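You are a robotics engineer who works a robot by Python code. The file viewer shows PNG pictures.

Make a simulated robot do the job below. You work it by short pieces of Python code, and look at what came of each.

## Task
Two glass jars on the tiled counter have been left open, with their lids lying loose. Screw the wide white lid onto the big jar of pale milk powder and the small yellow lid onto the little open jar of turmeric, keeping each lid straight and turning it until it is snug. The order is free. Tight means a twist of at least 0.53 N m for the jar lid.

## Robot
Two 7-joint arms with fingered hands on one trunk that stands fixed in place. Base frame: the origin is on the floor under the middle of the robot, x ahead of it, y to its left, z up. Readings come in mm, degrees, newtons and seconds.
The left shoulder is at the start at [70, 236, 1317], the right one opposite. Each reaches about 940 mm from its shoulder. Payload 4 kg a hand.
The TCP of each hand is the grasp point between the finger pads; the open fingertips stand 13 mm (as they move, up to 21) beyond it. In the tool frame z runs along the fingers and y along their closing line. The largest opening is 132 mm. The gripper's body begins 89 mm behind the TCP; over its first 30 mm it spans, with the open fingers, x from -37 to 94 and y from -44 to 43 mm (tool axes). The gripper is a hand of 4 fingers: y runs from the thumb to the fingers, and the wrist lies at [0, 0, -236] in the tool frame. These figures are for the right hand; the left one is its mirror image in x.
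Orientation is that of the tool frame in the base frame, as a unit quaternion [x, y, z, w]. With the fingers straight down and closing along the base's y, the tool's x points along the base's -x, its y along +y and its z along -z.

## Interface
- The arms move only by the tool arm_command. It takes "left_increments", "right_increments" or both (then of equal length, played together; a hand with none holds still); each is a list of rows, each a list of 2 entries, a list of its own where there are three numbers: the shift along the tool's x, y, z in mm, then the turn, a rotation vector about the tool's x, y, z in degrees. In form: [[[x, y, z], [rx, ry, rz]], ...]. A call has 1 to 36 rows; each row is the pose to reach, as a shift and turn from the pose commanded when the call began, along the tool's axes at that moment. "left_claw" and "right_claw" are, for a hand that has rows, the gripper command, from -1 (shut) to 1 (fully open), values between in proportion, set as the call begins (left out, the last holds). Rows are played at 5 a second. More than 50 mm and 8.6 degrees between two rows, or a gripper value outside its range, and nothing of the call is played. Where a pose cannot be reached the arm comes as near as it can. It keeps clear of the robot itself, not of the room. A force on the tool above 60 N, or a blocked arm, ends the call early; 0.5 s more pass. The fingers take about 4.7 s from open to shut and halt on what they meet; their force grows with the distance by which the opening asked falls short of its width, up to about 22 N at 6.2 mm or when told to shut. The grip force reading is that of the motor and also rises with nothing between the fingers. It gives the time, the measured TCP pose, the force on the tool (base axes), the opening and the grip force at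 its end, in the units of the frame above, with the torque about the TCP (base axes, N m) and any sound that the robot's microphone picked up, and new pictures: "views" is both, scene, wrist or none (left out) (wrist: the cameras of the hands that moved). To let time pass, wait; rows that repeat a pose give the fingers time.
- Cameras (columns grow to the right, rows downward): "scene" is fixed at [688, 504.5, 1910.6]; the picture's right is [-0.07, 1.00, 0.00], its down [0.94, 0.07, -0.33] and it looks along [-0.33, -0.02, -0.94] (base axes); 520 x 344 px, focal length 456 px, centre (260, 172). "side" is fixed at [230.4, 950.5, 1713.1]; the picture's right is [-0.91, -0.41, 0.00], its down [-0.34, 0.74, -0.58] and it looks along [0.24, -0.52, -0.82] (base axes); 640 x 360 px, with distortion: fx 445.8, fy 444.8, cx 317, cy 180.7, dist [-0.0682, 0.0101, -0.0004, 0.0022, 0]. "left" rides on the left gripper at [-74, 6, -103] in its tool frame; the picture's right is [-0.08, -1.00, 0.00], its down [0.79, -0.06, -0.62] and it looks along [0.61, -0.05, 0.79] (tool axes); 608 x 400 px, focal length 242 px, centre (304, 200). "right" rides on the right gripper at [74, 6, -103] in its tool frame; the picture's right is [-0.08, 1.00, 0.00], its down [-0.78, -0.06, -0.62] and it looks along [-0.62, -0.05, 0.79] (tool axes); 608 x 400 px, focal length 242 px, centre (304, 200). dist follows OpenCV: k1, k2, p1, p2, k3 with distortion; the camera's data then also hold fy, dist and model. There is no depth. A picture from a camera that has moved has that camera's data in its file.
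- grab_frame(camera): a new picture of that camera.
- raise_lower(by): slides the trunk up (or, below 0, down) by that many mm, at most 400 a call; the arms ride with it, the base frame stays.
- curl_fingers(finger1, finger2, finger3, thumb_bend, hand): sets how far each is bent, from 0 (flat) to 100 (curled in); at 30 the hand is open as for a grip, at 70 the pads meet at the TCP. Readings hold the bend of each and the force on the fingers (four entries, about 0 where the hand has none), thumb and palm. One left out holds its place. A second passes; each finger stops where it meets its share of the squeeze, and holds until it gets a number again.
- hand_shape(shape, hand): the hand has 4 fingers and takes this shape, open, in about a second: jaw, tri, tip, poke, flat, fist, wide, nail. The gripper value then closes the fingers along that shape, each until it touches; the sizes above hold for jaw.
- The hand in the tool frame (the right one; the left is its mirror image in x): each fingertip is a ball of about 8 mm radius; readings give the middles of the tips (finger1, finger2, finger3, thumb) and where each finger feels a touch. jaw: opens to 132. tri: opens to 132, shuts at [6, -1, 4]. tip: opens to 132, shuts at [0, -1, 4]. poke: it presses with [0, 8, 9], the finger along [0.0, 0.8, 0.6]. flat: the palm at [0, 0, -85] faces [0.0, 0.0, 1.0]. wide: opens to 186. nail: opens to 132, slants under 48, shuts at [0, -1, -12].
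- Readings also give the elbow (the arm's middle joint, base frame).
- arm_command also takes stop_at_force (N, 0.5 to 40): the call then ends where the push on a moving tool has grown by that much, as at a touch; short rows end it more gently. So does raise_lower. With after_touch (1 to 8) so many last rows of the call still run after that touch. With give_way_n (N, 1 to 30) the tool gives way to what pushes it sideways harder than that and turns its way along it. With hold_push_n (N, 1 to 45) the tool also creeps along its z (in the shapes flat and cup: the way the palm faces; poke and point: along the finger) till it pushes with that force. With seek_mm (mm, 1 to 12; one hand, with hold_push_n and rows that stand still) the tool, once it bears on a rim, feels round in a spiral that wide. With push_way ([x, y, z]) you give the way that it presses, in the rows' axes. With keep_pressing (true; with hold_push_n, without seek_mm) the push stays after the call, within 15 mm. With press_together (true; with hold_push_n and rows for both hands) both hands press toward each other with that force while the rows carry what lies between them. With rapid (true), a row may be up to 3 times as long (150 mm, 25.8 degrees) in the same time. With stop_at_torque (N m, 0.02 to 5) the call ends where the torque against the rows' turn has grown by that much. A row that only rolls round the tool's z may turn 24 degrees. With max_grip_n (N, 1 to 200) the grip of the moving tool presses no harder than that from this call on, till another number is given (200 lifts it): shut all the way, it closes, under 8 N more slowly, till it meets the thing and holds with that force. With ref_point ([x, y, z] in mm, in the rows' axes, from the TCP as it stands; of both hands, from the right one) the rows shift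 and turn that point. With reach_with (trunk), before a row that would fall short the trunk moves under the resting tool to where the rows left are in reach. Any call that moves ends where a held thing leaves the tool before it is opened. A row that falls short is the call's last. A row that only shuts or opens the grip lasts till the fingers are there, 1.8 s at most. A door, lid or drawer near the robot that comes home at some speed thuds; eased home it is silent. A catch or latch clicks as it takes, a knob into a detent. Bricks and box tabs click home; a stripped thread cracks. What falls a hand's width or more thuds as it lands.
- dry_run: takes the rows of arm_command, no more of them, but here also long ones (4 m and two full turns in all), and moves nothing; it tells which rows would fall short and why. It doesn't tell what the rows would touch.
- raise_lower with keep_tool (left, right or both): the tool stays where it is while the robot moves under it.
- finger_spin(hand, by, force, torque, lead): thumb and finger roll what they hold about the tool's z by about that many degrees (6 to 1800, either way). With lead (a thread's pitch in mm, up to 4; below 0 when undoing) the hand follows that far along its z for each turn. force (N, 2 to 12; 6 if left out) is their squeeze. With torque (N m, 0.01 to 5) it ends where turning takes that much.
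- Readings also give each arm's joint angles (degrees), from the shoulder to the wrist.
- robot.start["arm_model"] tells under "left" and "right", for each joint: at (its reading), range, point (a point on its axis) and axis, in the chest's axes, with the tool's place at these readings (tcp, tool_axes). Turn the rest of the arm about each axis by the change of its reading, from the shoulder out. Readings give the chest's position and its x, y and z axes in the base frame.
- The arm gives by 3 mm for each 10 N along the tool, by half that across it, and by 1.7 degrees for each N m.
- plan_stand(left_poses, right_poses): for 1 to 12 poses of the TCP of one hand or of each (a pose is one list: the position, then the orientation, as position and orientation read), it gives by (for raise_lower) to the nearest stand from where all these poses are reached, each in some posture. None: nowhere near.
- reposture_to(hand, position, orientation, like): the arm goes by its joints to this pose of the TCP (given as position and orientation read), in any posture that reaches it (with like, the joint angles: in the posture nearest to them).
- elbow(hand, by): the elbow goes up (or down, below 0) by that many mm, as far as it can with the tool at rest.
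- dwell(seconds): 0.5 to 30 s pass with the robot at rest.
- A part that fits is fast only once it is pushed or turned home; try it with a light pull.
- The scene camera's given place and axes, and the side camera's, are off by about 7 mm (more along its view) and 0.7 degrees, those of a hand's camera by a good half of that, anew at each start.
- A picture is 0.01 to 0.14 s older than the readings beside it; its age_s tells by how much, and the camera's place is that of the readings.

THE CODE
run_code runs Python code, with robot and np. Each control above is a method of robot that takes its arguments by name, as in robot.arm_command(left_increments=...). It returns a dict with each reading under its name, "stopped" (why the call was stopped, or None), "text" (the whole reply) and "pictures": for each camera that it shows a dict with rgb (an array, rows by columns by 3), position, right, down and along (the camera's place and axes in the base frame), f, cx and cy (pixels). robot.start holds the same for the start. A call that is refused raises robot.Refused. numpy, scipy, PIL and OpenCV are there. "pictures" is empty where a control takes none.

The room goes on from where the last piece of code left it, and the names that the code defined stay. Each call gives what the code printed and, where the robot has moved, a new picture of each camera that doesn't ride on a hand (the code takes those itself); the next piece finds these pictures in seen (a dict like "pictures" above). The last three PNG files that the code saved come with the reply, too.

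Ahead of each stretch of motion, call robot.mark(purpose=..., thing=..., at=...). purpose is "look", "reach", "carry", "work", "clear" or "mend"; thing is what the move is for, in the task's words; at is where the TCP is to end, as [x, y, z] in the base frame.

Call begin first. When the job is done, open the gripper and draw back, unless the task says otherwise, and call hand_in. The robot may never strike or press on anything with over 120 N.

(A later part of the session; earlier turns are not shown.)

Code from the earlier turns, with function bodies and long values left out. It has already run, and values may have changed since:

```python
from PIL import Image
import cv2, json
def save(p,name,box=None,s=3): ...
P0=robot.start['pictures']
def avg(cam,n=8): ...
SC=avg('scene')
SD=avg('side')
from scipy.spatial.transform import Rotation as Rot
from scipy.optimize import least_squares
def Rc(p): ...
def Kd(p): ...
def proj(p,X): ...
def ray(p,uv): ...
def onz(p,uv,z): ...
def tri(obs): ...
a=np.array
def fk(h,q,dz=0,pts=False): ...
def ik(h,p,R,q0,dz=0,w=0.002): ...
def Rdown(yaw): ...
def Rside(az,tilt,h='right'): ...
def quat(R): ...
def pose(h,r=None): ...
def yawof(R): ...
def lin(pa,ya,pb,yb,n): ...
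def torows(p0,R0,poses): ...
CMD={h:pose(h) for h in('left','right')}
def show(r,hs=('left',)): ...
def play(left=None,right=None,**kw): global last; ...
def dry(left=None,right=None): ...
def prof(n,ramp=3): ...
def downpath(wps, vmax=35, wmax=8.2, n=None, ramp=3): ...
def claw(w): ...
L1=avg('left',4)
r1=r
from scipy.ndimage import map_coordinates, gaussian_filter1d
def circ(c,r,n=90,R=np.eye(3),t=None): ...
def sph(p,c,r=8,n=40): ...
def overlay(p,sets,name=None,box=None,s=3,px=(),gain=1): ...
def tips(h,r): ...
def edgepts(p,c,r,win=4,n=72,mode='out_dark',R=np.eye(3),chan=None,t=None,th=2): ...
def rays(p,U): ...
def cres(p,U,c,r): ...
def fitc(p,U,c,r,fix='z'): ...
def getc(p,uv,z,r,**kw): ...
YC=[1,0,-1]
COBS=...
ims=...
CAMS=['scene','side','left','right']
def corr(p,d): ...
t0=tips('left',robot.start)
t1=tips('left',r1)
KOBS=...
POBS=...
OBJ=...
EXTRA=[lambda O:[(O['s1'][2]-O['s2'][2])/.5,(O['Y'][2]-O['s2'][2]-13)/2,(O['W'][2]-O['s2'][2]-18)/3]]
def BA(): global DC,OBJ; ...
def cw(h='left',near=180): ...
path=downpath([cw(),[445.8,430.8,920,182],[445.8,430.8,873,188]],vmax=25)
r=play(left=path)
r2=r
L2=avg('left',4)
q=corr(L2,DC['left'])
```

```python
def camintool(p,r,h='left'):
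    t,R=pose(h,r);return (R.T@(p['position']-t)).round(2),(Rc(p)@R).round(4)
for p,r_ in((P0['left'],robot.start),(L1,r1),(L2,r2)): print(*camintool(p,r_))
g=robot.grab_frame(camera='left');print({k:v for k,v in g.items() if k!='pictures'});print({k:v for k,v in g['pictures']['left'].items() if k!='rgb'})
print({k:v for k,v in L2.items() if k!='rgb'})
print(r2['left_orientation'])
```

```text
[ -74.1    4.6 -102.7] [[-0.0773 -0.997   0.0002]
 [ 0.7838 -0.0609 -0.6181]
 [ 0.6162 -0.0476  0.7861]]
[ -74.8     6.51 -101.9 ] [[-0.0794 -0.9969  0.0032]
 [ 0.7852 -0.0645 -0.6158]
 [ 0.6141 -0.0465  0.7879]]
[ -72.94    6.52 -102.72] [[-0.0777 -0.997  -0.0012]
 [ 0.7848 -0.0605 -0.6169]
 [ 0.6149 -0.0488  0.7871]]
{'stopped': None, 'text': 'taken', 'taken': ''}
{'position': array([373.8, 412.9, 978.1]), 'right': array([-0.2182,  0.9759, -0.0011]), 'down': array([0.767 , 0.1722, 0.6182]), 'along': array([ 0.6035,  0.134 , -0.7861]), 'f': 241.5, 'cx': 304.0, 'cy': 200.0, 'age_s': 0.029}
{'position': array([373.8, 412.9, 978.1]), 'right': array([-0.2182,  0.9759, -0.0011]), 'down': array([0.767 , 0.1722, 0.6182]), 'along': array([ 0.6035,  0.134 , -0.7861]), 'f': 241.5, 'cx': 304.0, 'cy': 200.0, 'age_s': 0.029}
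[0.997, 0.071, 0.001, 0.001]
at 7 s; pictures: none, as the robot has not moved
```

```python
def orth(M):
    u,s,v=np.linalg.svd(M);return u@v
RCT=orth(np.mean([camintool(p,r_)[1] for p,r_ in((P0['left'],robot.start),(L1,r1),(L2,r2))],0));PCT=a([-74,5.9,-102.7])
def toolcam(p,h='left'):
    q=dict(p)
    if h=='left': q['position']=PCT.copy();q['right'],q['down'],q['along']=RCT
    else:
        m=a([-1,1,1]);q['position']=PCT*m;q['right'],q['down'],q['along']=-RCT[0]*m,RCT[1]*m,RCT[2]*m
    q.pop('id',None);return q
HP={}
def reg(p,r,name,h='left'):
    t,R=pose(h,r);tc=toolcam(p,h)
    R2=orth(Rc(p)).T@Rc(tc);Rm=orth(R+R2);t2=p['position']-R2@tc['position'];tm=(t+t2)/2
    q=dict(p);q['position']=tm+Rm@tc['position'];q['right'],q['down'],q['along']=Rc(tc)@Rm.T;q['id']=name;q['tcp']=(tm,Rm);q['hand']=h;HP[name]=q;return q
l0=reg(P0['left'],robot.start,'l0');l1=reg(L1,r1,'l1');l2=reg(L2,r2,'l2')
COBS=[(n,c,l1 if p is L1 else p,U) for n,c,p,U in COBS]
POBS=[(n,c,l0 if p is P0['left'] else p,u,s) for n,c,p,u,s in POBS]
KOBS=[k for k in KOBS if k[0]!='left']
# fingertip outlines in the tool frame
def tipedges(p,c,ang,win=4):
    tc=toolcam(p);g=p['rgb'].mean(2);S=proj(tc,sph(tc,a(c,float),7.7,72));u0=proj(tc,c)[0];out=[];s=np.arange(-win,win+.01,.1)
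    for u in S:
        nn=(u-u0)/np.linalg.norm(u-u0);th=np.degrees(np.arctan2(-nn[1],nn[0]))
        if (th-ang[0])%360>ang[1]-ang[0]: continue
        q=u+np.outer(s,nn)-.5;v=map_coordinates(g,[q[:,1],q[:,0]],order=1);e=gaussian_filter1d(v,5,order=1,mode='nearest')*10;k=e.argmax()
        if e[k]>12 and 2<k<len(s)-3: out.append(u+s[k]*nn)
    return a(out)
TP=a([[-23,60.8,6.2],[0,60.8,6.2],[23,60.8,6.2],[0,-62.7,4.2]])
TE=[tipedges(L1,c,an) for c,an in zip(TP,[(-40,100),(-35,100),(-30,100),(100,205)])]
def BA(verbose=True):
    global OBJ,DC,DP
    names=list(OBJ);ids=list(HP);k0=24+4*len(names);k1=k0+6*len(ids)
    def un(x): return {c:x[6*i:6*i+6] for i,c in enumerate(CAMS)},{n:x[24+4*i:28+4*i] for i,n in enumerate(names)},{n:x[k0+6*i:k0+6*i+6] for i,n in enumerate(ids)},x[k1:].reshape(4,4)
    x0=np.r_[np.zeros(24),np.concatenate([OBJ[n] for n in names]),np.zeros(6*len(ids)+16)]
    def f(x):
        D,O,E,T=un(x);res=[(x[24:k0]-x0[24:k0])/100,(T/a([.2,.4,.4,.7])).ravel()]
        def cc(p,c): return corr(p,D[c]+(E[p['id']] if 'id' in p else 0))
        for i in ids: res.append(E[i]/a([.5,.5,.5,.1,.1,.1]))
        for c in CAMS: res.append(D[c]/(a([4,4,8,.45,.45,.45])*(1 if c in CAMS[:2] else .55)))
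        for n,c,p,U in COBS:
            if len(U)>3:
                e=cres(cc(p,c),U,O[n][:3],O[n][3])
                if c in CAMS[:2] and len(U)>60: e=e-.7*e.mean()
                res.append(e/(.3 if c in CAMS[:2] else .5)*np.sqrt(8/len(U)))
        for c,p,X,u,s in KOBS: res.append((proj(cc(p,c),X)[0]-u)/s)
        for n,c,p,u,s in POBS: res.append((proj(cc(p,c),O[n][:3])[0]-u)/s)
        tc=corr(toolcam(L1),D['left'])
        for c,U,t in zip(TP,TE,T):
            V=rays(tc,U);V/=np.linalg.norm(V,axis=1)[:,None];res.append((np.linalg.norm(np.cross(V,c+t[:3]-tc['position']),axis=1)-7.7-t[3])/.2*np.sqrt(5/len(U)))
        for e in EXTRA: res.append(e(O))
        return np.concatenate(res)
    s=least_squares(f,x0,max_nfev=8);DC,O,DP,T=un(s.x)
    sd=np.sqrt(np.diag(np.linalg.inv(s.jac.T@s.jac)));Ds,Os,_,_=un(sd)
    OBJ={n:O[n].copy() for n in names}
    print('cost',s.cost,'tip r',(T[:,3]+7.7).round(2))
    for c in CAMS: print(c,DC[c].round(2),Ds[c].round(2))
    for n in names: print(n,O[n].round(1),Os[n].round(1))
    for i in ids: print(i,DP[i].round(2))
def cam(p,c='left'): return corr(p,DC[c]+(DP.get(p.get('id'),0)))
tw=np.radians(np.arange(-85,105,3))
U=getc(corr(l2,a([0,0,0,0,0,0.])),[309,181.5],872,41,win=6,t=tw);COBS.append(('W','left',l2,U))
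near=a([[805,291],[740,298],[870,299],[690,319],[925,321]])/2.6
COBS.append(('W','left',l2,near))
BA()
q=cam(l2)
s=least_squares(lambda z:cres(q,a([[805,257]])/2.6,[*OBJ['W'][:2],z[0]],OBJ['W'][3]),[850]);print('bottom',s.x)
tc=corr(toolcam(L2),DC['left']);print('lid in tool',fitc(tc,np.vstack([U,near]),a([0,0,3.]),OBJ['W'][3],fix='r')[0])
overlay(q,[circ(OBJ[n][:3],OBJ[n][3]) for n in 'WYSB']+[circ([*OBJ['W'][:2],s.x[0]],41)],'a.png',(130,70,480,310),s=4.5,gain=1.4,px=[U,near]+TE);
```

```text
[446.5 432.1 872. ] 40.48 64 0.09
cost 29.977813164581374 tip r [7.98 7.83 7.69 8.33]
scene [ 0.1   0.93 -0.43 -0.14  0.   -0.55] [2.95 3.19 2.8  0.18 0.17 0.13]
side [ -0.65   3.62 -10.39  -0.02  -0.22  -0.2 ] [2.46 2.5  2.94 0.14 0.14 0.15]
left [-1.19 -1.34  1.02 -0.16 -0.29  0.15] [0.58 0.46 0.68 0.16 0.17 0.13]
right [ 0.57 -0.31  1.68 -0.03  0.01 -0.18] [1.81 1.63 2.39 0.21 0.2  0.19]
W [445.1 431.4 870.5  40.8] [0.6 0.5 1.1 0.3]
Y [564.9 353.6 863.8  18.7] [0.9 0.7 1.2 0.2]
B [513.4 729.8 980.2  39.4] [1.  1.  1.6 0.5]
S [644.  504.9 912.1  17.5] [1.2 0.7 1.1 0.2]
s1 [ 45.5 485.5 850.7   1. ] [  1.5   1.4   1.9 100. ]
s2 [588.8 -58.5 850.8   1. ] [  1.7   2.    1.8 100. ]
l0 [ 0.   -0.1  -0.02 -0.03 -0.    0.  ]
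l1 [ 0.11  0.13  0.74  0.01 -0.08  0.03]
l2 [ 0.16 -0.11 -0.63 -0.   -0.    0.01]
bottom [851.60745363]
lid in tool [ 0.40820125 -2.18564471  5.8567145 ]
at 7 s; pictures: a.png
```

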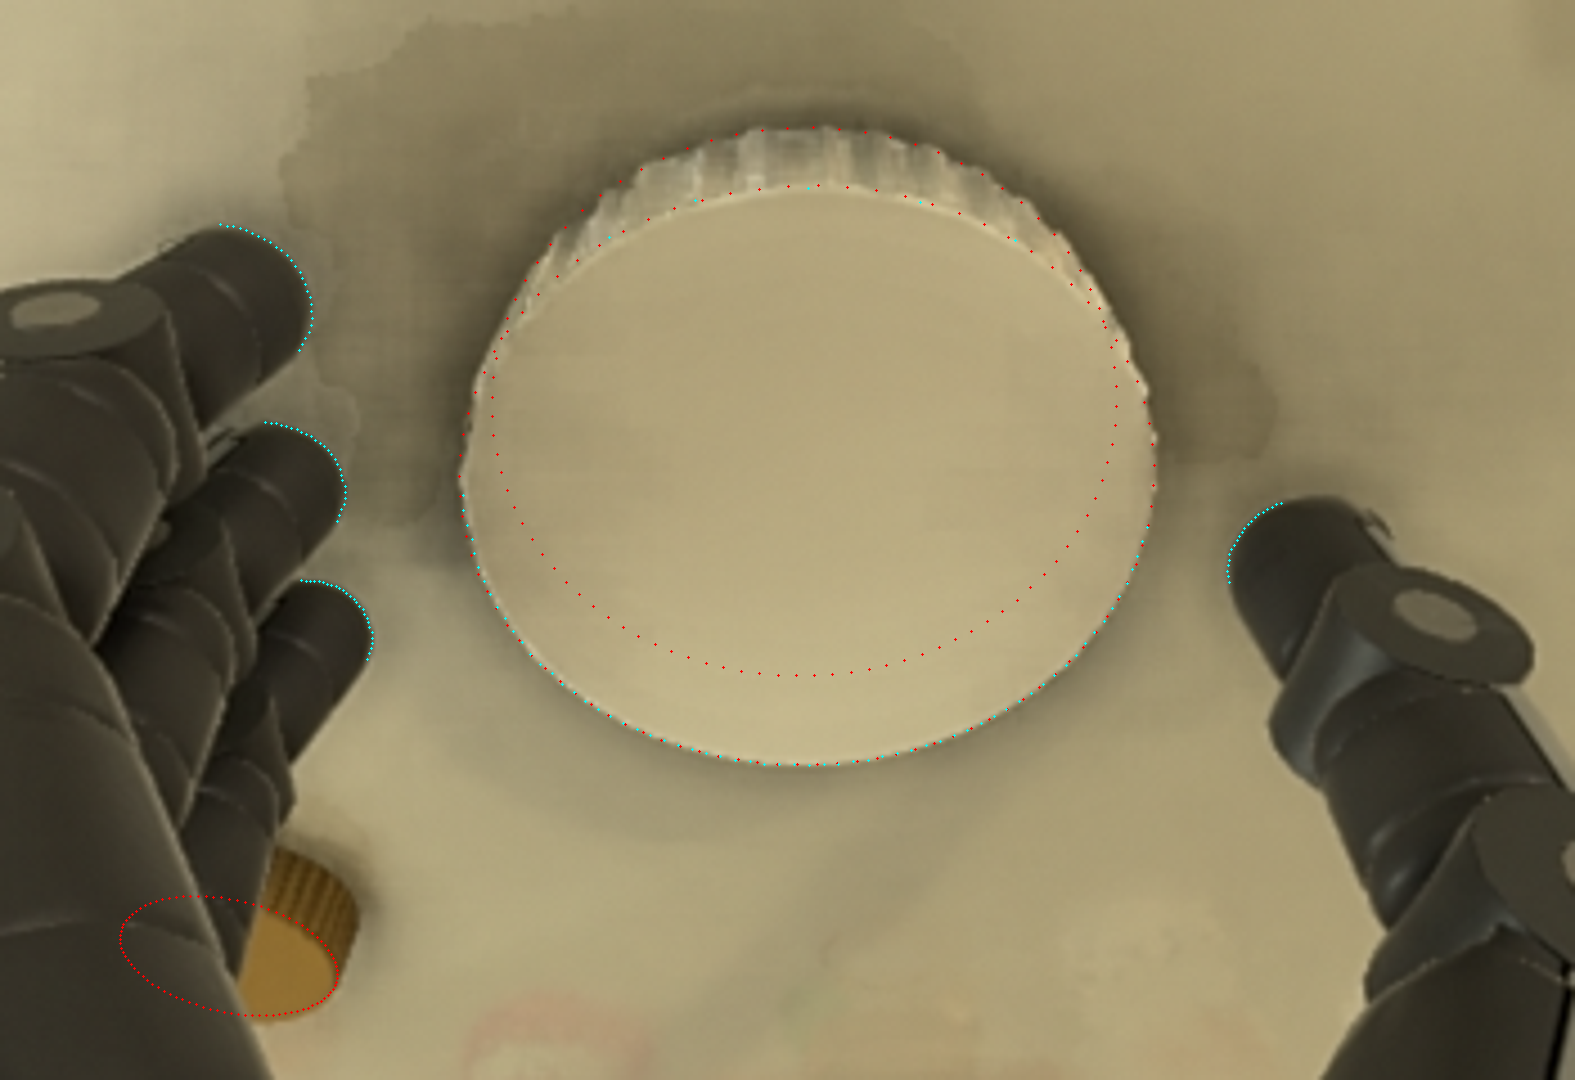

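```python
p,R=CMD['left']
d=R@a([.4,-1.2,8.5])
r=play(left=[(p+d*s,R) for s in(.5,1)],left_claw=claw(96),stop_at_force=4);show(r)
r=play(left=[CMD['left']]*2,left_claw=-1);show(r);r3=r
print(r['text'])
L3=avg('left',4);l3=reg(L3,r,'l3')
tc=corr(toolcam(L3),DC['left'])
overlay(tc,[circ([0,-1,-2.6],40.8)],'a.png',(130,70,480,310),s=4.5,gain=1.4);
```

```text
t 8.1 stopped: None chest [5.6, 0.4, 1317.5] {}
left [446.4 431.3 866.9] yaw -172.0 z [ 0.0021 -0.0019 -1.    ] cmd [446.  432.  864.5] F [-0.6, -0.7, -0.2] M [-0.02, 0.0, 0.02] w 99.0 g 11.7
   q [101.9, -6.5, 131.9, 104.6, 48.1, 1.8, 93.8] ff [0.1, 0.1, 0.0, 0.0, 0.0, 0.0] bend [41.0, 41.0, 41.0, 40.0] tips [[-22.4, 55.7, 5.4], [-0.5, 56.3, 4.9], [23.3, 56.0, 4.3], [-0.1, -55.4, 3.8]]
t 10.3 stopped: None chest [5.6, 0.6, 1317.5] {}
left [446.3 431.4 866.9] yaw -172.0 z [ 0.0021 -0.0019 -1.    ] cmd [446.  432.  864.5] F [-0.8, -0.4, -0.2] M [-0.01, 0.0, 0.02] w 70.8 g 22.5
   q [101.9, -6.5, 131.9, 104.6, 48.1, 1.8, 93.7] ff [7.0, 7.1, 7.5, 0.0, 21.5, 0.0] bend [51.0, 47.0, 51.0, 47.0] tips [[-24.1, 39.5, 5.5], [0.1, 44.9, 4.7], [22.7, 39.0, 4.3], [-0.6, -49.7, 3.7]]
t: 10.3
left_position: [446.3, 431.4, 866.9]
left_orientation: [0.998, 0.07, 0.001, 0.001]
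left_wrist_force: [-0.8, -0.4, -0.2]
left_mean force: [-0.05, 0.04, -0.13]
left_moment: [-0.01, 0.0, 0.02]
left_grip_width: 70.8
left_grasp_force: 22.5
left_shape: jaw
left_bend: [51.0, 47.0, 51.0, 47.0]
left_finger forces: [7.0, 7.1, 7.5, 0.0, 21.5, 0.0]
left_fingertips: [[-24.1, 39.5, 5.5], [0.1, 44.9, 4.7], [22.7, 39.0, 4.3], [-0.6, -49.7, 3.7]]
left_touch: [[-18.5, 33.6, 5.3], [-0.2, 40.8, 5.2], [19.9, 35.0, 4.7], [0.7, -43.6, 2.9]]
left_joint angles: [101.9, -6.5, 131.9, 104.6, 48.1, 1.8, 93.7]
left_elbow: [412.1, 219.0, 1369.9]
right_position: [485.9, 5.2, 1137.4]
right_orientation: [0.0, 1.0, -0.001, 0.0]
right_wrist_force: [0.6, 0.4, 0.1]
right_mean force: [0.12, -0.07, 0.04]
right_moment: [-0.03, 0.06, 0.0]
right_grip_width: 132.1
right_grasp_force: 0.0
right_shape: jaw
right_bend: [30.0, 30.0, 30.0, 30.0]
right_finger forces: [0.0, 0.0, 0.0, 0.0, 0.0, 0.0]
right_fingertips: [[23.7, 73.6, 4.4], [0.1, 73.8, 5.0], [-22.4, 73.8, 4.8], [0.4, -75.0, 3.4]]
right_joint angles: [115.2, 10.3, -98.2, 96.4, -83.7, 24.1, 85.6]
right_elbow: [386.6, -269.5, 1463.1]
left joints allow a turn about the tool's z of: [280.0, -80.0]
trunk travel left (down, up): [-797.0, 143.0]
chest position: [5.6, 0.6, 1317.5]
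chest axes: [[1.0, 0.0, -0.0039], [0.0, 1.0, -0.0009], [0.0039, 0.0009, 1.0]]
at 10 s; pictures: scene, side, a.png
```

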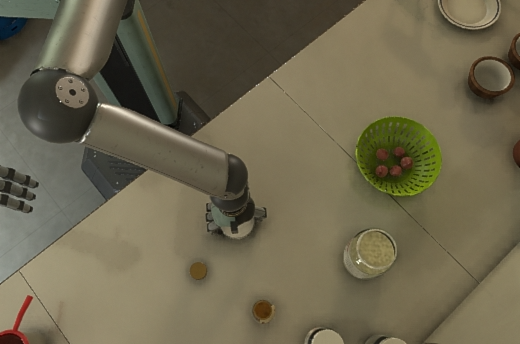

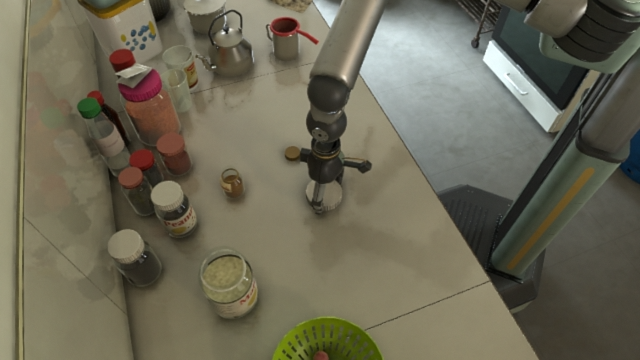

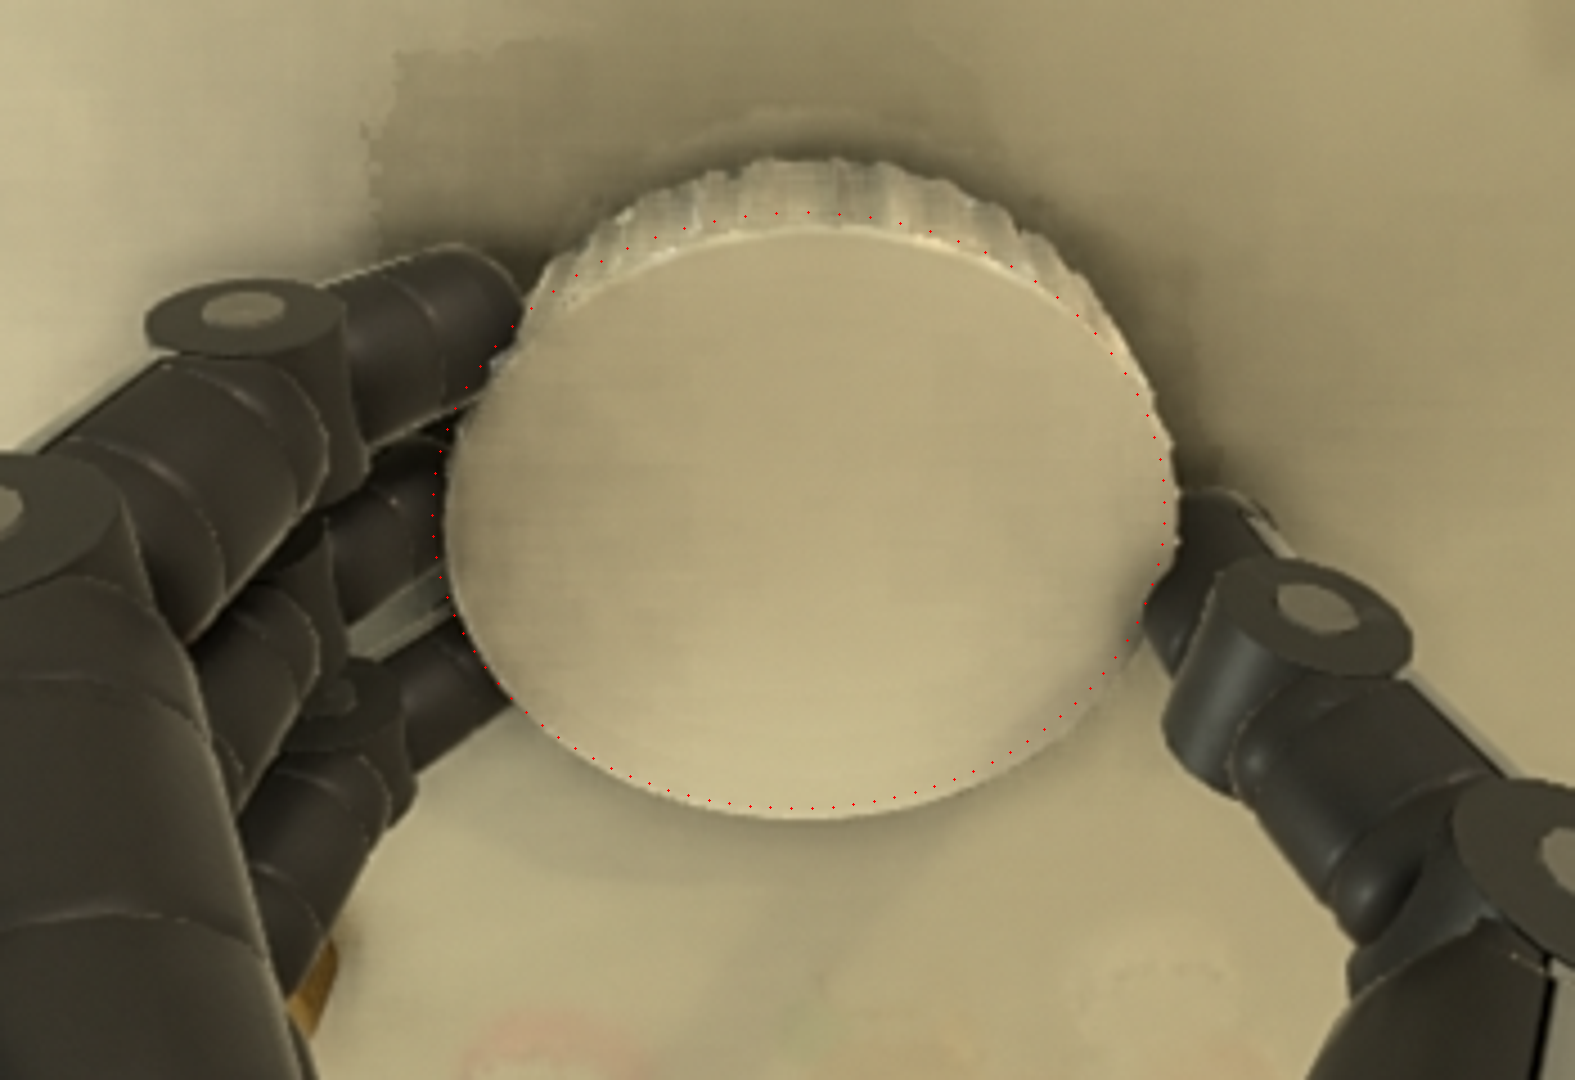

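```python
robot.mark(purpose='carry',thing='wide white lid to the big jar of milk powder',at=[515,730,992])
c=cw()
path=downpath([c,[c[0]+1,c[1]+4,905,192],[460,495,990,218],[485,600,1030,248]],vmax=30)
print(len(path),dry(left=path))
r=play(left=path);show(r);r4=r
L4=avg('left',4);l4=reg(L4,r,'l4');SD4=avg('side',4);SC4=avg('scene',4)
overlay(cam(l4),[circ(OBJ[n][:3],OBJ[n][3]) for n in 'YSB'],'a.png',s=2.6,gain=1.4);
```

```text
11 every row is in reach
left fingertips at the last pose, as now bent (base frame): [[511.0, 562.0, 1026.0], [525.0, 581.0, 1026.0], [528.0, 605.0, 1026.0], [438.0, 617.0, 1028.0]]
t 13.1 stopped: None chest [5.6, 0.9, 1317.5] {}
left [ 484.1  597.5 1032.1] yaw -112.2 z [-0.0006  0.0044 -1.    ] cmd [ 485.  600. 1030.] F [0.0, 0.4, 0.0] M [-0.05, -0.03, 0.0] w 70.7 g 21.9
   q [121.3, 15.0, 124.6, 85.0, 48.4, 33.3, 144.7] ff [7.3, 7.1, 7.8, 0.0, 22.0, 0.1] bend [52.0, 47.0, 51.0, 47.0] tips [[-23.0, 38.5, 4.3], [0.1, 44.9, 4.7], [22.7, 39.0, 4.3], [-0.6, -49.7, 3.7]]
at 13 s; pictures: scene, side, a.png
```

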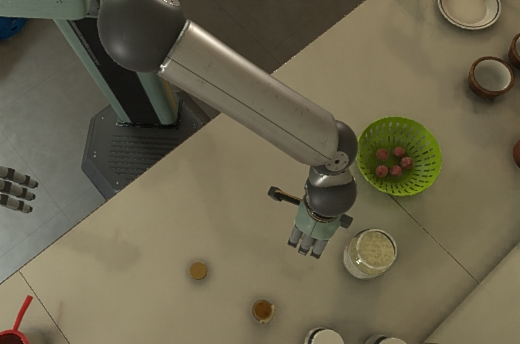

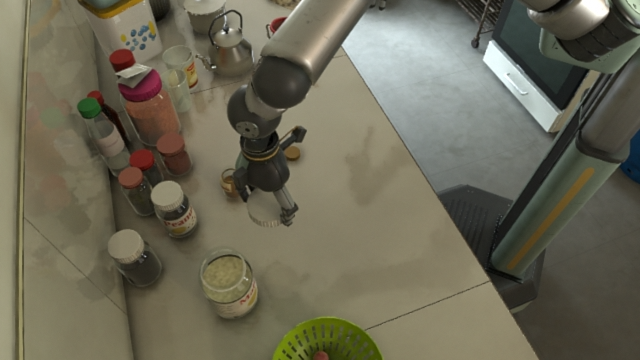

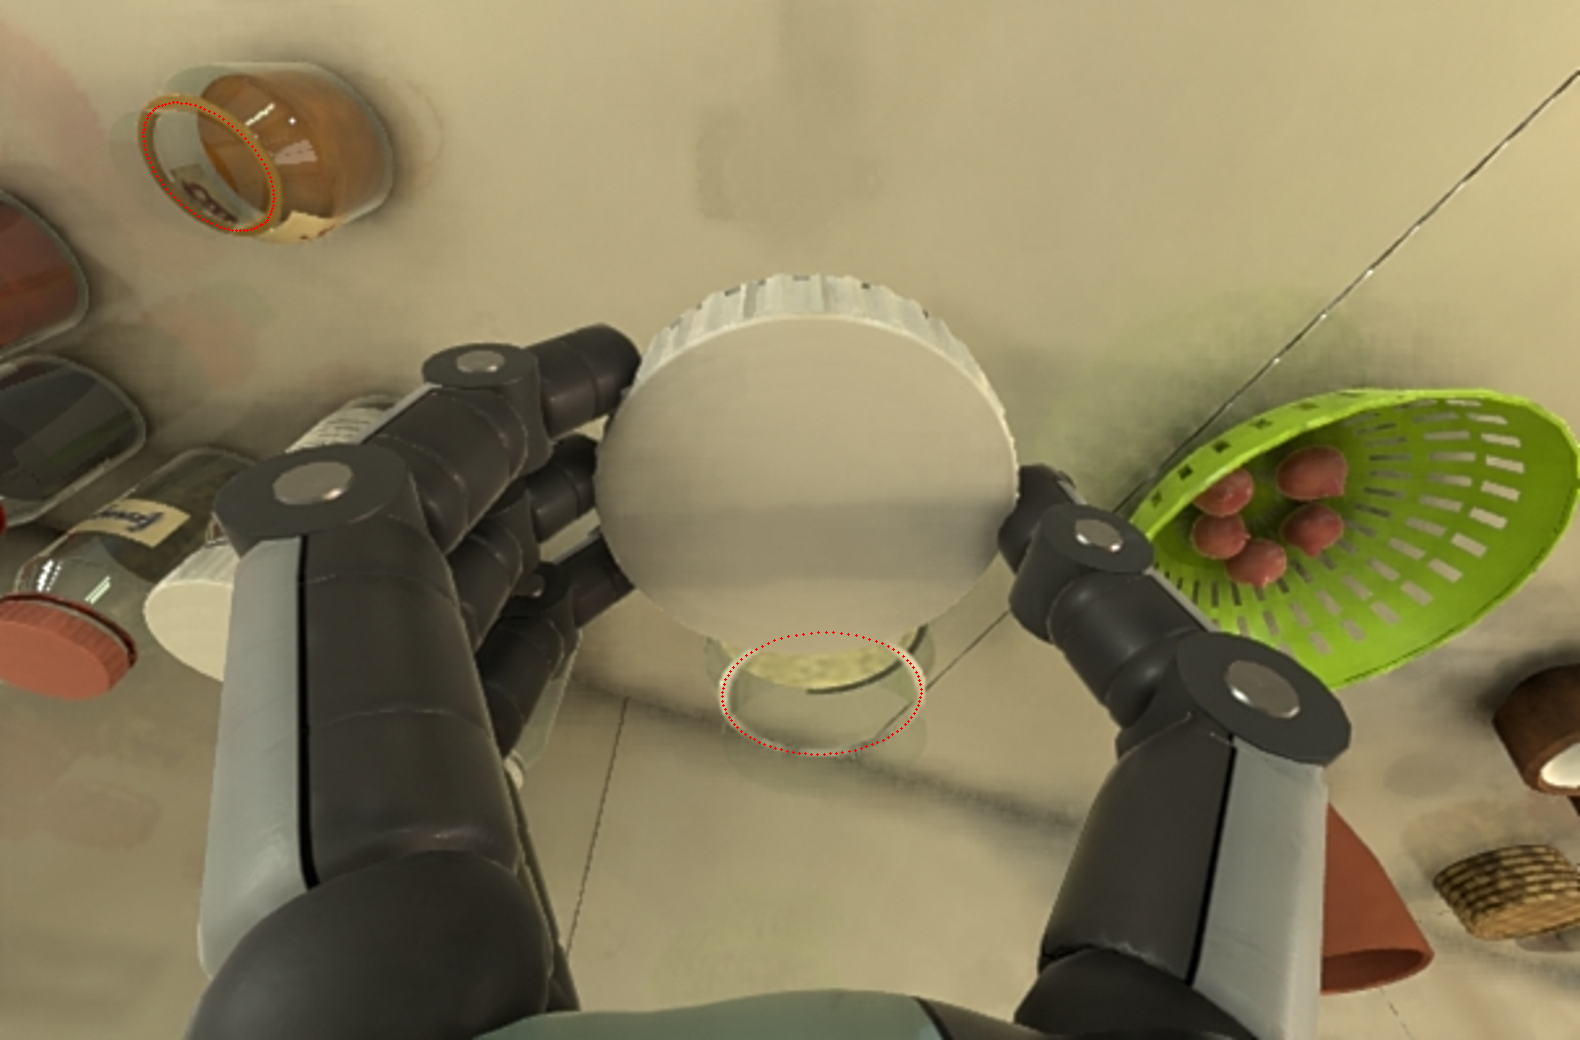

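```python
q=cam(l4)
US=getc(q,proj(q,OBJ['S'][:3])[0],OBJ['S'][2],17.5,mode='ridge',chan=YC,win=3)
UB=edgepts(q,OBJ['B'][:3],39.4,win=2,mode='ridge',chan=[0,0,1],th=1.5)
UB=UB[UB[:,1]>252]
COBS+= [('S','left',l4,US),('B','left',l4,UB)]
BA()
q=cam(l4)
def enh(p,box,s,sets=(),px=(),lo=2,hi=99):
    im=p['rgb'][box[1]:box[3],box[0]:box[2]];l,h=np.percentile(im,lo,axis=(0,1)),np.percentile(im,hi,axis=(0,1))
    q=dict(p);q['rgb']=np.clip((p['rgb']-l)/(h-l)*255,0,255);return overlay(q,sets,None,box,s,px)
B=OBJ['B'];S=OBJ['S']
A=enh(q,(260,235,370,315),8,[circ(B[:3]+[0,0,15],37.5,24)],[UB],lo=8)
C=enh(q,(30,10,160,105),880/130,[circ(S[:3]+[0,0,10],16,16),circ([*S[:2],851],22,24)],[US],lo=30)
Image.fromarray(np.vstack([A[:,:879],C[:,:879]])).save('a.png')
tc=corr(toolcam(L4),DC['left'])
for L in(L3,L4):
    tc=corr(toolcam(L),DC['left'])
    U=np.vstack([edgepts(tc,[1,-2.3,-3.3],40.6,win=2.5,t=np.radians(np.arange(-60,110,3))),edgepts(tc,[1,-2.3,-3.3],40.6,win=2.5,mode='ridge',t=np.radians(np.arange(140,235,3)))])
    print(fitc(tc,U,a([1,-2.3,-3.3]),OBJ['W'][3],fix='r')[0], fitc(tc,U,a([1,-2.3,-3.3]),OBJ['W'][3],fix='z')[:2])
    s=least_squares(lambda x:cres(corr(tc,np.zeros(6))|dict(position=Rot.from_rotvec([x[3],x[4],0]).inv().apply(tc['position']),**{k:Rot.from_rotvec([x[3],x[4],0]).inv().apply(tc[k]) for k in('right','down','along')}),U,x[:3],40.6),[1,-2,-3,0,0],loss='cauchy',f_scale=.4);print(s.x[:3],np.degrees(s.x[3:]))
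Image.fromarray(np.clip(128+(L4['rgb']-L3['rgb'])*2,0,255).astype(np.uint8)).resize((1216,800)).save('b.png')
```

```text
[643.2 504.7 912.1] 17.63 55 0.07
cost 35.557863069793726 tip r [7.96 7.81 7.67 8.4 ]
scene [ 0.09  0.9  -0.01 -0.14  0.01 -0.55] [2.91 3.03 2.53 0.17 0.16 0.12]
side [ -0.5    3.56 -10.    -0.02  -0.22  -0.21] [2.28 2.25 2.62 0.13 0.13 0.14]
left [-1.17 -1.42  1.11 -0.14 -0.26  0.19] [0.54 0.42 0.63 0.14 0.16 0.11]
right [ 0.6  -0.37  1.62 -0.04  0.01 -0.19] [1.8  1.62 2.39 0.21 0.2  0.19]
W [445.  431.3 870.6  40.7] [0.5 0.4 1.  0.2]
Y [564.7 353.6 863.9  18.7] [0.8 0.6 1.2 0.2]
B [513.3 729.5 980.4  39.6] [0.7 0.9 1.  0.3]
S [643.7 504.8 912.1  17.6] [1.  0.6 1.1 0.1]
s1 [ 45.5 485.6 850.9   1. ] [  1.4   1.3   1.8 100. ]
s2 [588.6 -58.4 850.9   1. ] [  1.6   2.    1.8 100. ]
l0 [ 0.03 -0.11 -0.03 -0.04 -0.01  0.  ]
l1 [ 0.12  0.08  0.74  0.   -0.08  0.03]
l2 [ 0.14 -0.13 -0.67 -0.   -0.    0.01]
l3 [ 0. -0. -0. -0.  0. -0.]
l4 [-0.08  0.08  0.06  0.01  0.02  0.02]
[ 0.98344748 -2.3219727  -3.54161054] (array([ 1.17028811, -2.34534074, -3.3       ]), np.float64(40.81866973825094))
[ 0.70559974 -2.34397022 -3.92883454] [-0.16169171 -0.11516156]
[ 1.13093845 -2.38512306 -3.49334414] (array([ 1.28067265, -2.40393911, -3.3       ]), np.float64(40.79845309865887))
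[ 0.83487237 -2.3496991  -3.89833826] [ 0.0900656  -0.17332769]
at 13 s; pictures: a.png, b.png
```

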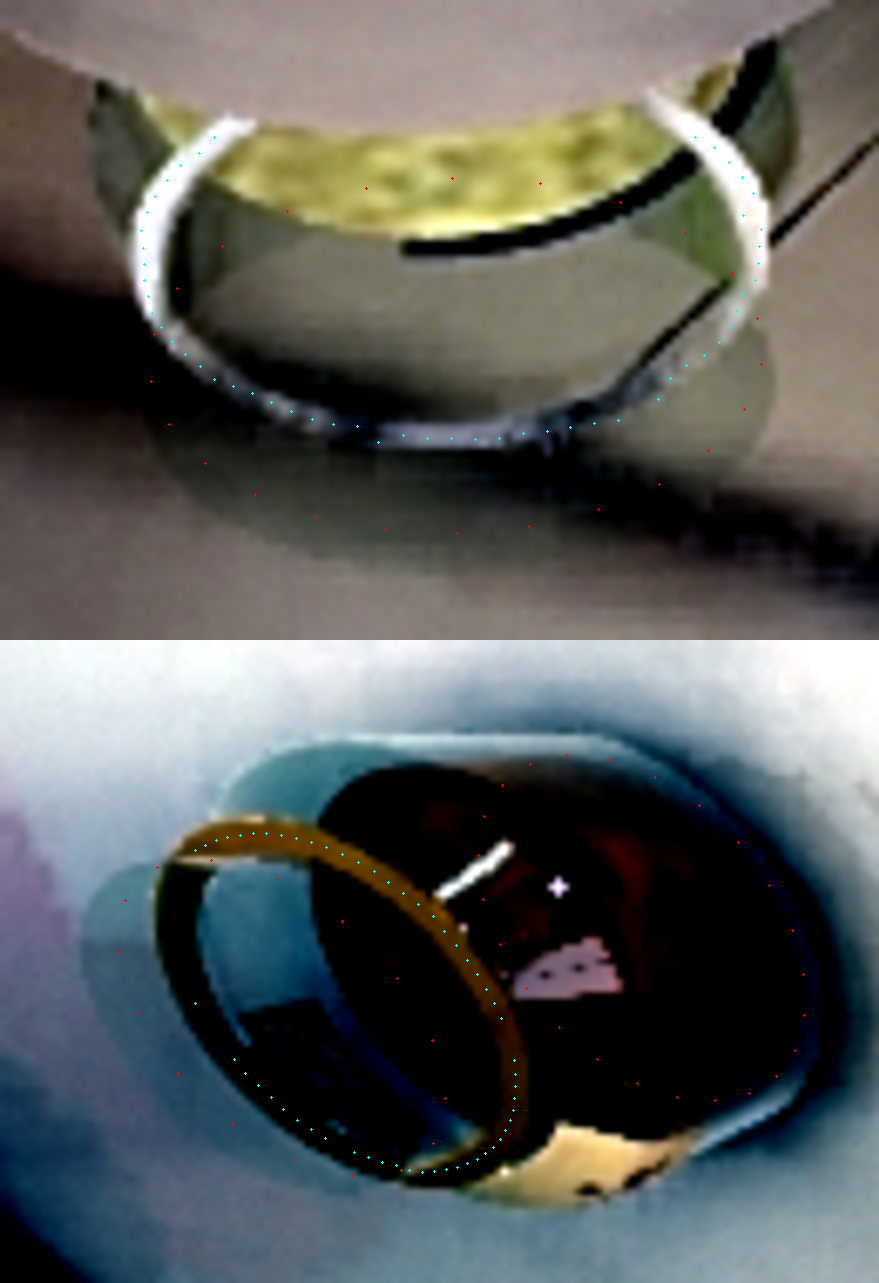

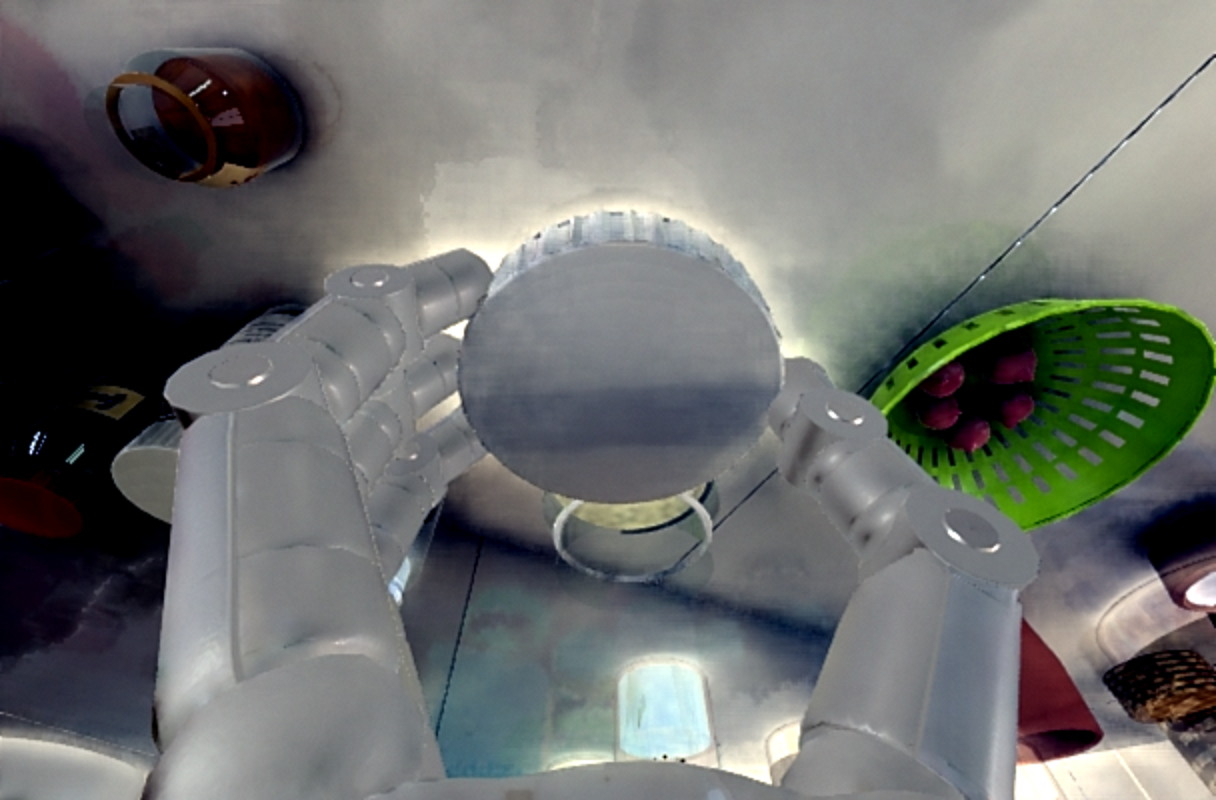

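```python
LID=a([1.0,-2.35,0])
for Y in(270,275,280,285,290):
    tgt=a([*OBJ['B'][:2],1026])-Rdown(Y)@LID
    path=downpath([cw(),[*tgt,Y]],vmax=25)+[(tgt-[0,0,25],Rdown(Y))]
    print(Y,len(path),dry(left=path).split('\n')[0])
print(l4['tcp'][0]-CMD['left'][0],l3['tcp'][0]-[446,432,864.5],l2['tcp'][0]-[445.8,430.8,873],l1['tcp'][0]-[448,433,985])
Y=270
tgt=a([*OBJ['B'][:2],1026])-Rdown(Y)@LID-(l4['tcp'][0]-CMD['left'][0])*.8
path=downpath([cw(),[*tgt,Y]],vmax=25)
if dry(left=path).startswith('every'):
    r=play(left=path);show(r);r5=r
    L5=avg('left',4);l5=reg(L5,r,'l5');SD5=avg('side',4);SC5=avg('scene',4)
    t,R=l5['tcp'];print('lid centre',t+R@LID,R[:,2],OBJ['B'])
    B=OBJ['B']
    overlay(cam(l5),[circ(B[:3],B[3]),circ(B[:3]+[0,0,20],38,40)],'a.png',(180,30,440,270),s=5,gain=1.4);
    save(SD5,'b.png',(150,170,320,340),6)
```

```text
270 8 every row is in reach
275 8 every row is in reach
280 8 every row is in reach
285 8 every row is in reach
290 8 left hand would fall short: row 7, 8 (row 7: joint 3, 7 at its end (1 is at the shoulder); short by 3.0 mm and 1.0 degrees; another posture of the arm reaches the last pose; with reach_with the robot looks for a place from which the rows are in reach)
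[-0.57534534 -3.18316693  1.92087555] [-0.55026328 -1.50045613  2.65427403] [ 0.04601267 -1.45434225  2.50894109] [-2.05055609 -0.35058989 -0.35026598]
t 15.5 stopped: None chest [5.1, 3.1, 1316.6] {}
left [ 513.3  728.6 1024.3] yaw -90.2 z [ 0.0028 -0.0028 -1.    ] cmd [ 516.1  731.1 1024.5] F [-0.4, 0.8, -0.1] M [-0.04, 0.01, -0.04] w 70.7 g 21.8
   q [114.4, 41.7, 142.2, 45.5, 39.5, 57.1, 163.5] ff [7.2, 7.1, 7.9, 0.0, 22.1, 0.0] bend [52.0, 47.0, 51.0, 47.0] tips [[-23.0, 38.5, 4.3], [0.1, 44.9, 4.7], [22.7, 39.0, 4.3], [-0.6, -49.7, 3.7]]
lid centre [ 511.33039751  729.48816045 1024.67399949] [ 0.00231575 -0.00160237 -0.99999603] [513.3165726  729.53237247 980.3549523   39.61130427]
at 16 s; pictures: scene, side, a.png, b.png
```

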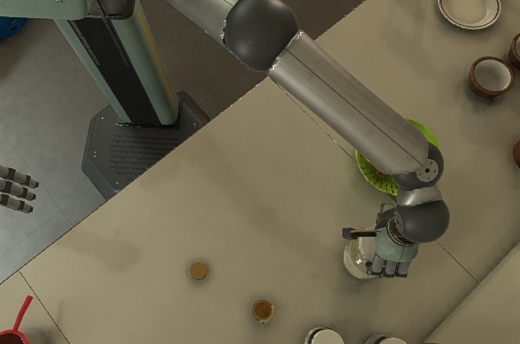

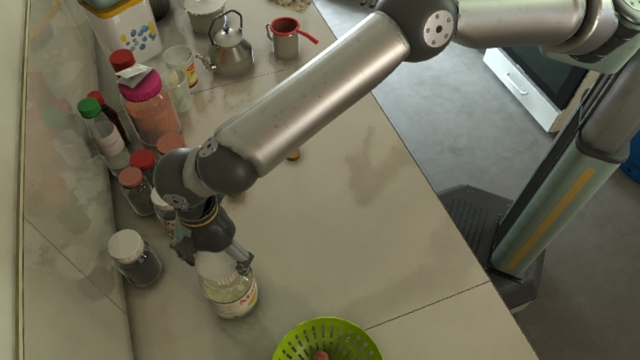

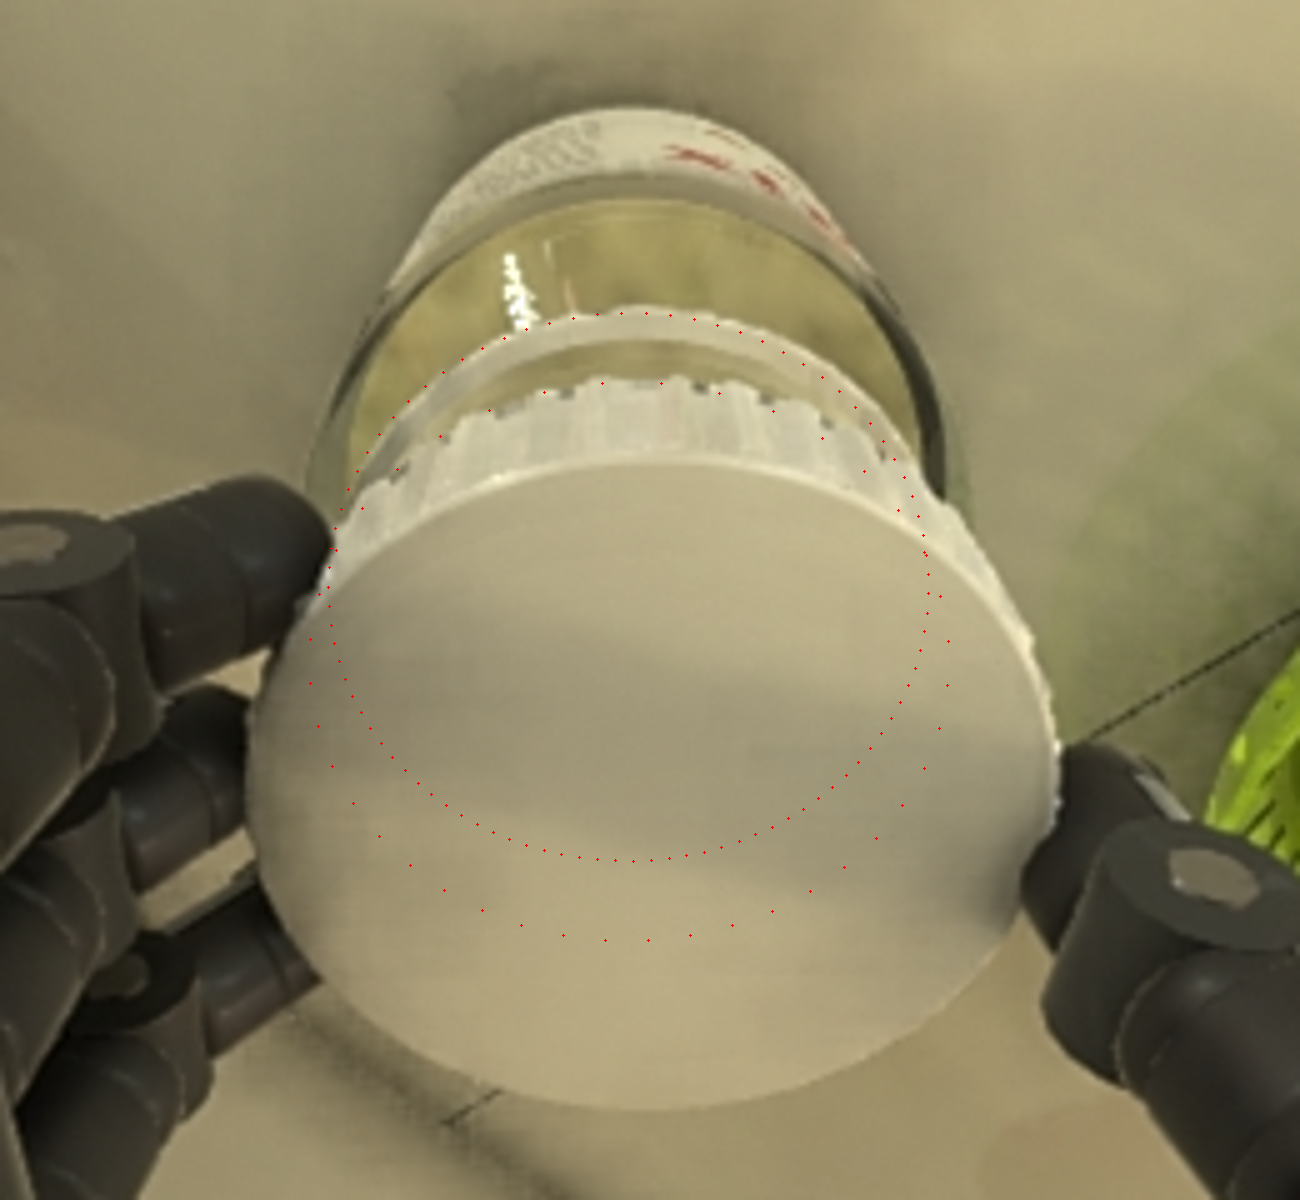

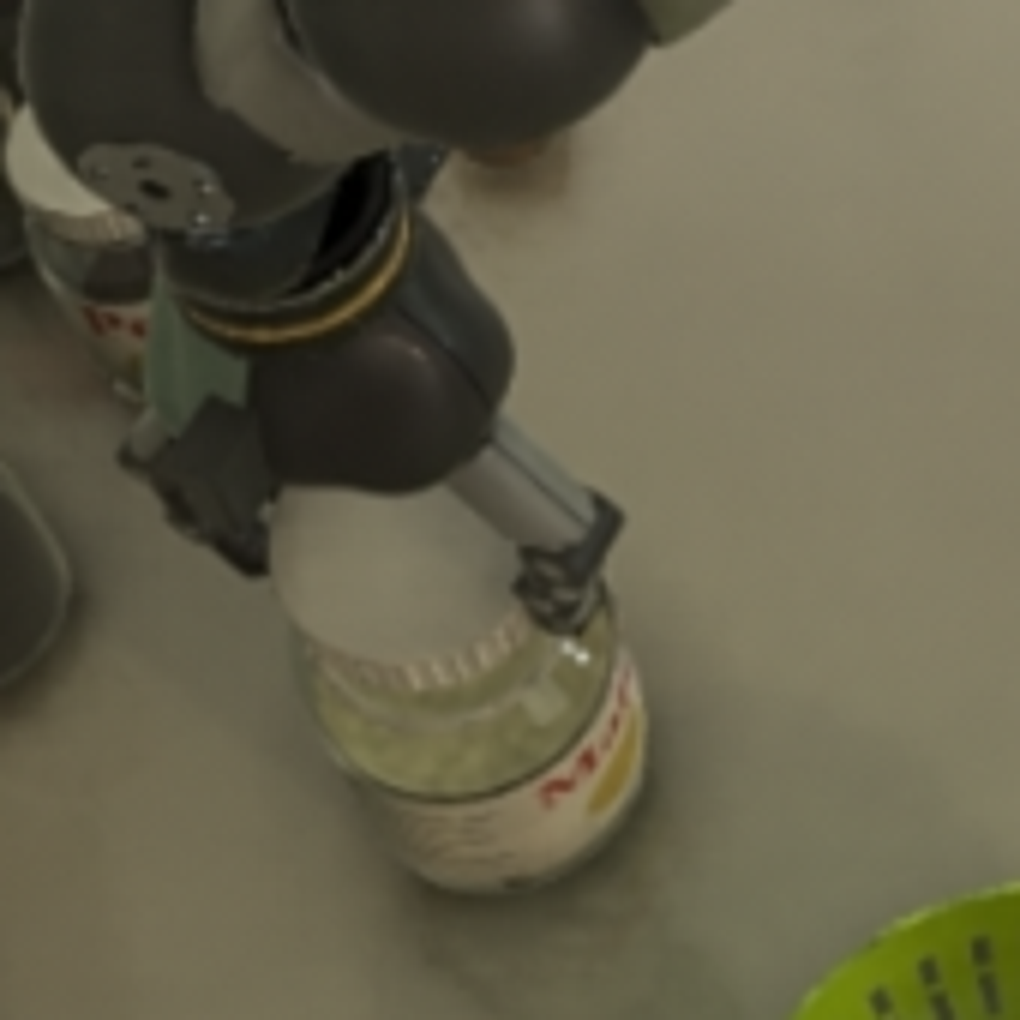

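```python
tc=corr(toolcam(L5),DC['left']);t,R=l5['tcp']
c0=R.T@(OBJ['B'][:3]-t);print('pred ring in tool',c0)
U=edgepts(tc,c0,40.6,win=3,chan=[0,0,1],t=np.radians(np.arange(115,250,2)))
print(fitc(tc,U,c0,40.6)[:2])
for rr in(40.3,40.7):
    s=least_squares(lambda x:cres(tc,U,[x[0],x[1],c0[2]+1],rr),c0[:2],loss='cauchy',f_scale=.4);print(rr,s.x)
U2=edgepts(tc,c0-[0,0,1.5],37.3,win=3,chan=[0,0,1],mode='out_light',t=np.radians(np.arange(135,220,2)))
print(fitc(tc,U2,c0-[0,0,1.5],37.5)[:2])
overlay(tc,[],'a.png',(220,60,400,180),s=8,gain=1.4,px=[U,U2]);
```

```text
pred ring in tool [ 1.1188052  -0.46668419 44.32340011]
(array([ 1.90862603, -1.91428499, 44.32340011]), np.float64(41.20364705515089))
40.3 [ 1.06023181 -2.03102701]
40.7 [ 1.51507815 -2.00383476]
(array([ 0.5425837 , -1.86865678, 42.82340011]), np.float64(36.79844223667947))
at 16 s; pictures: a.png
```

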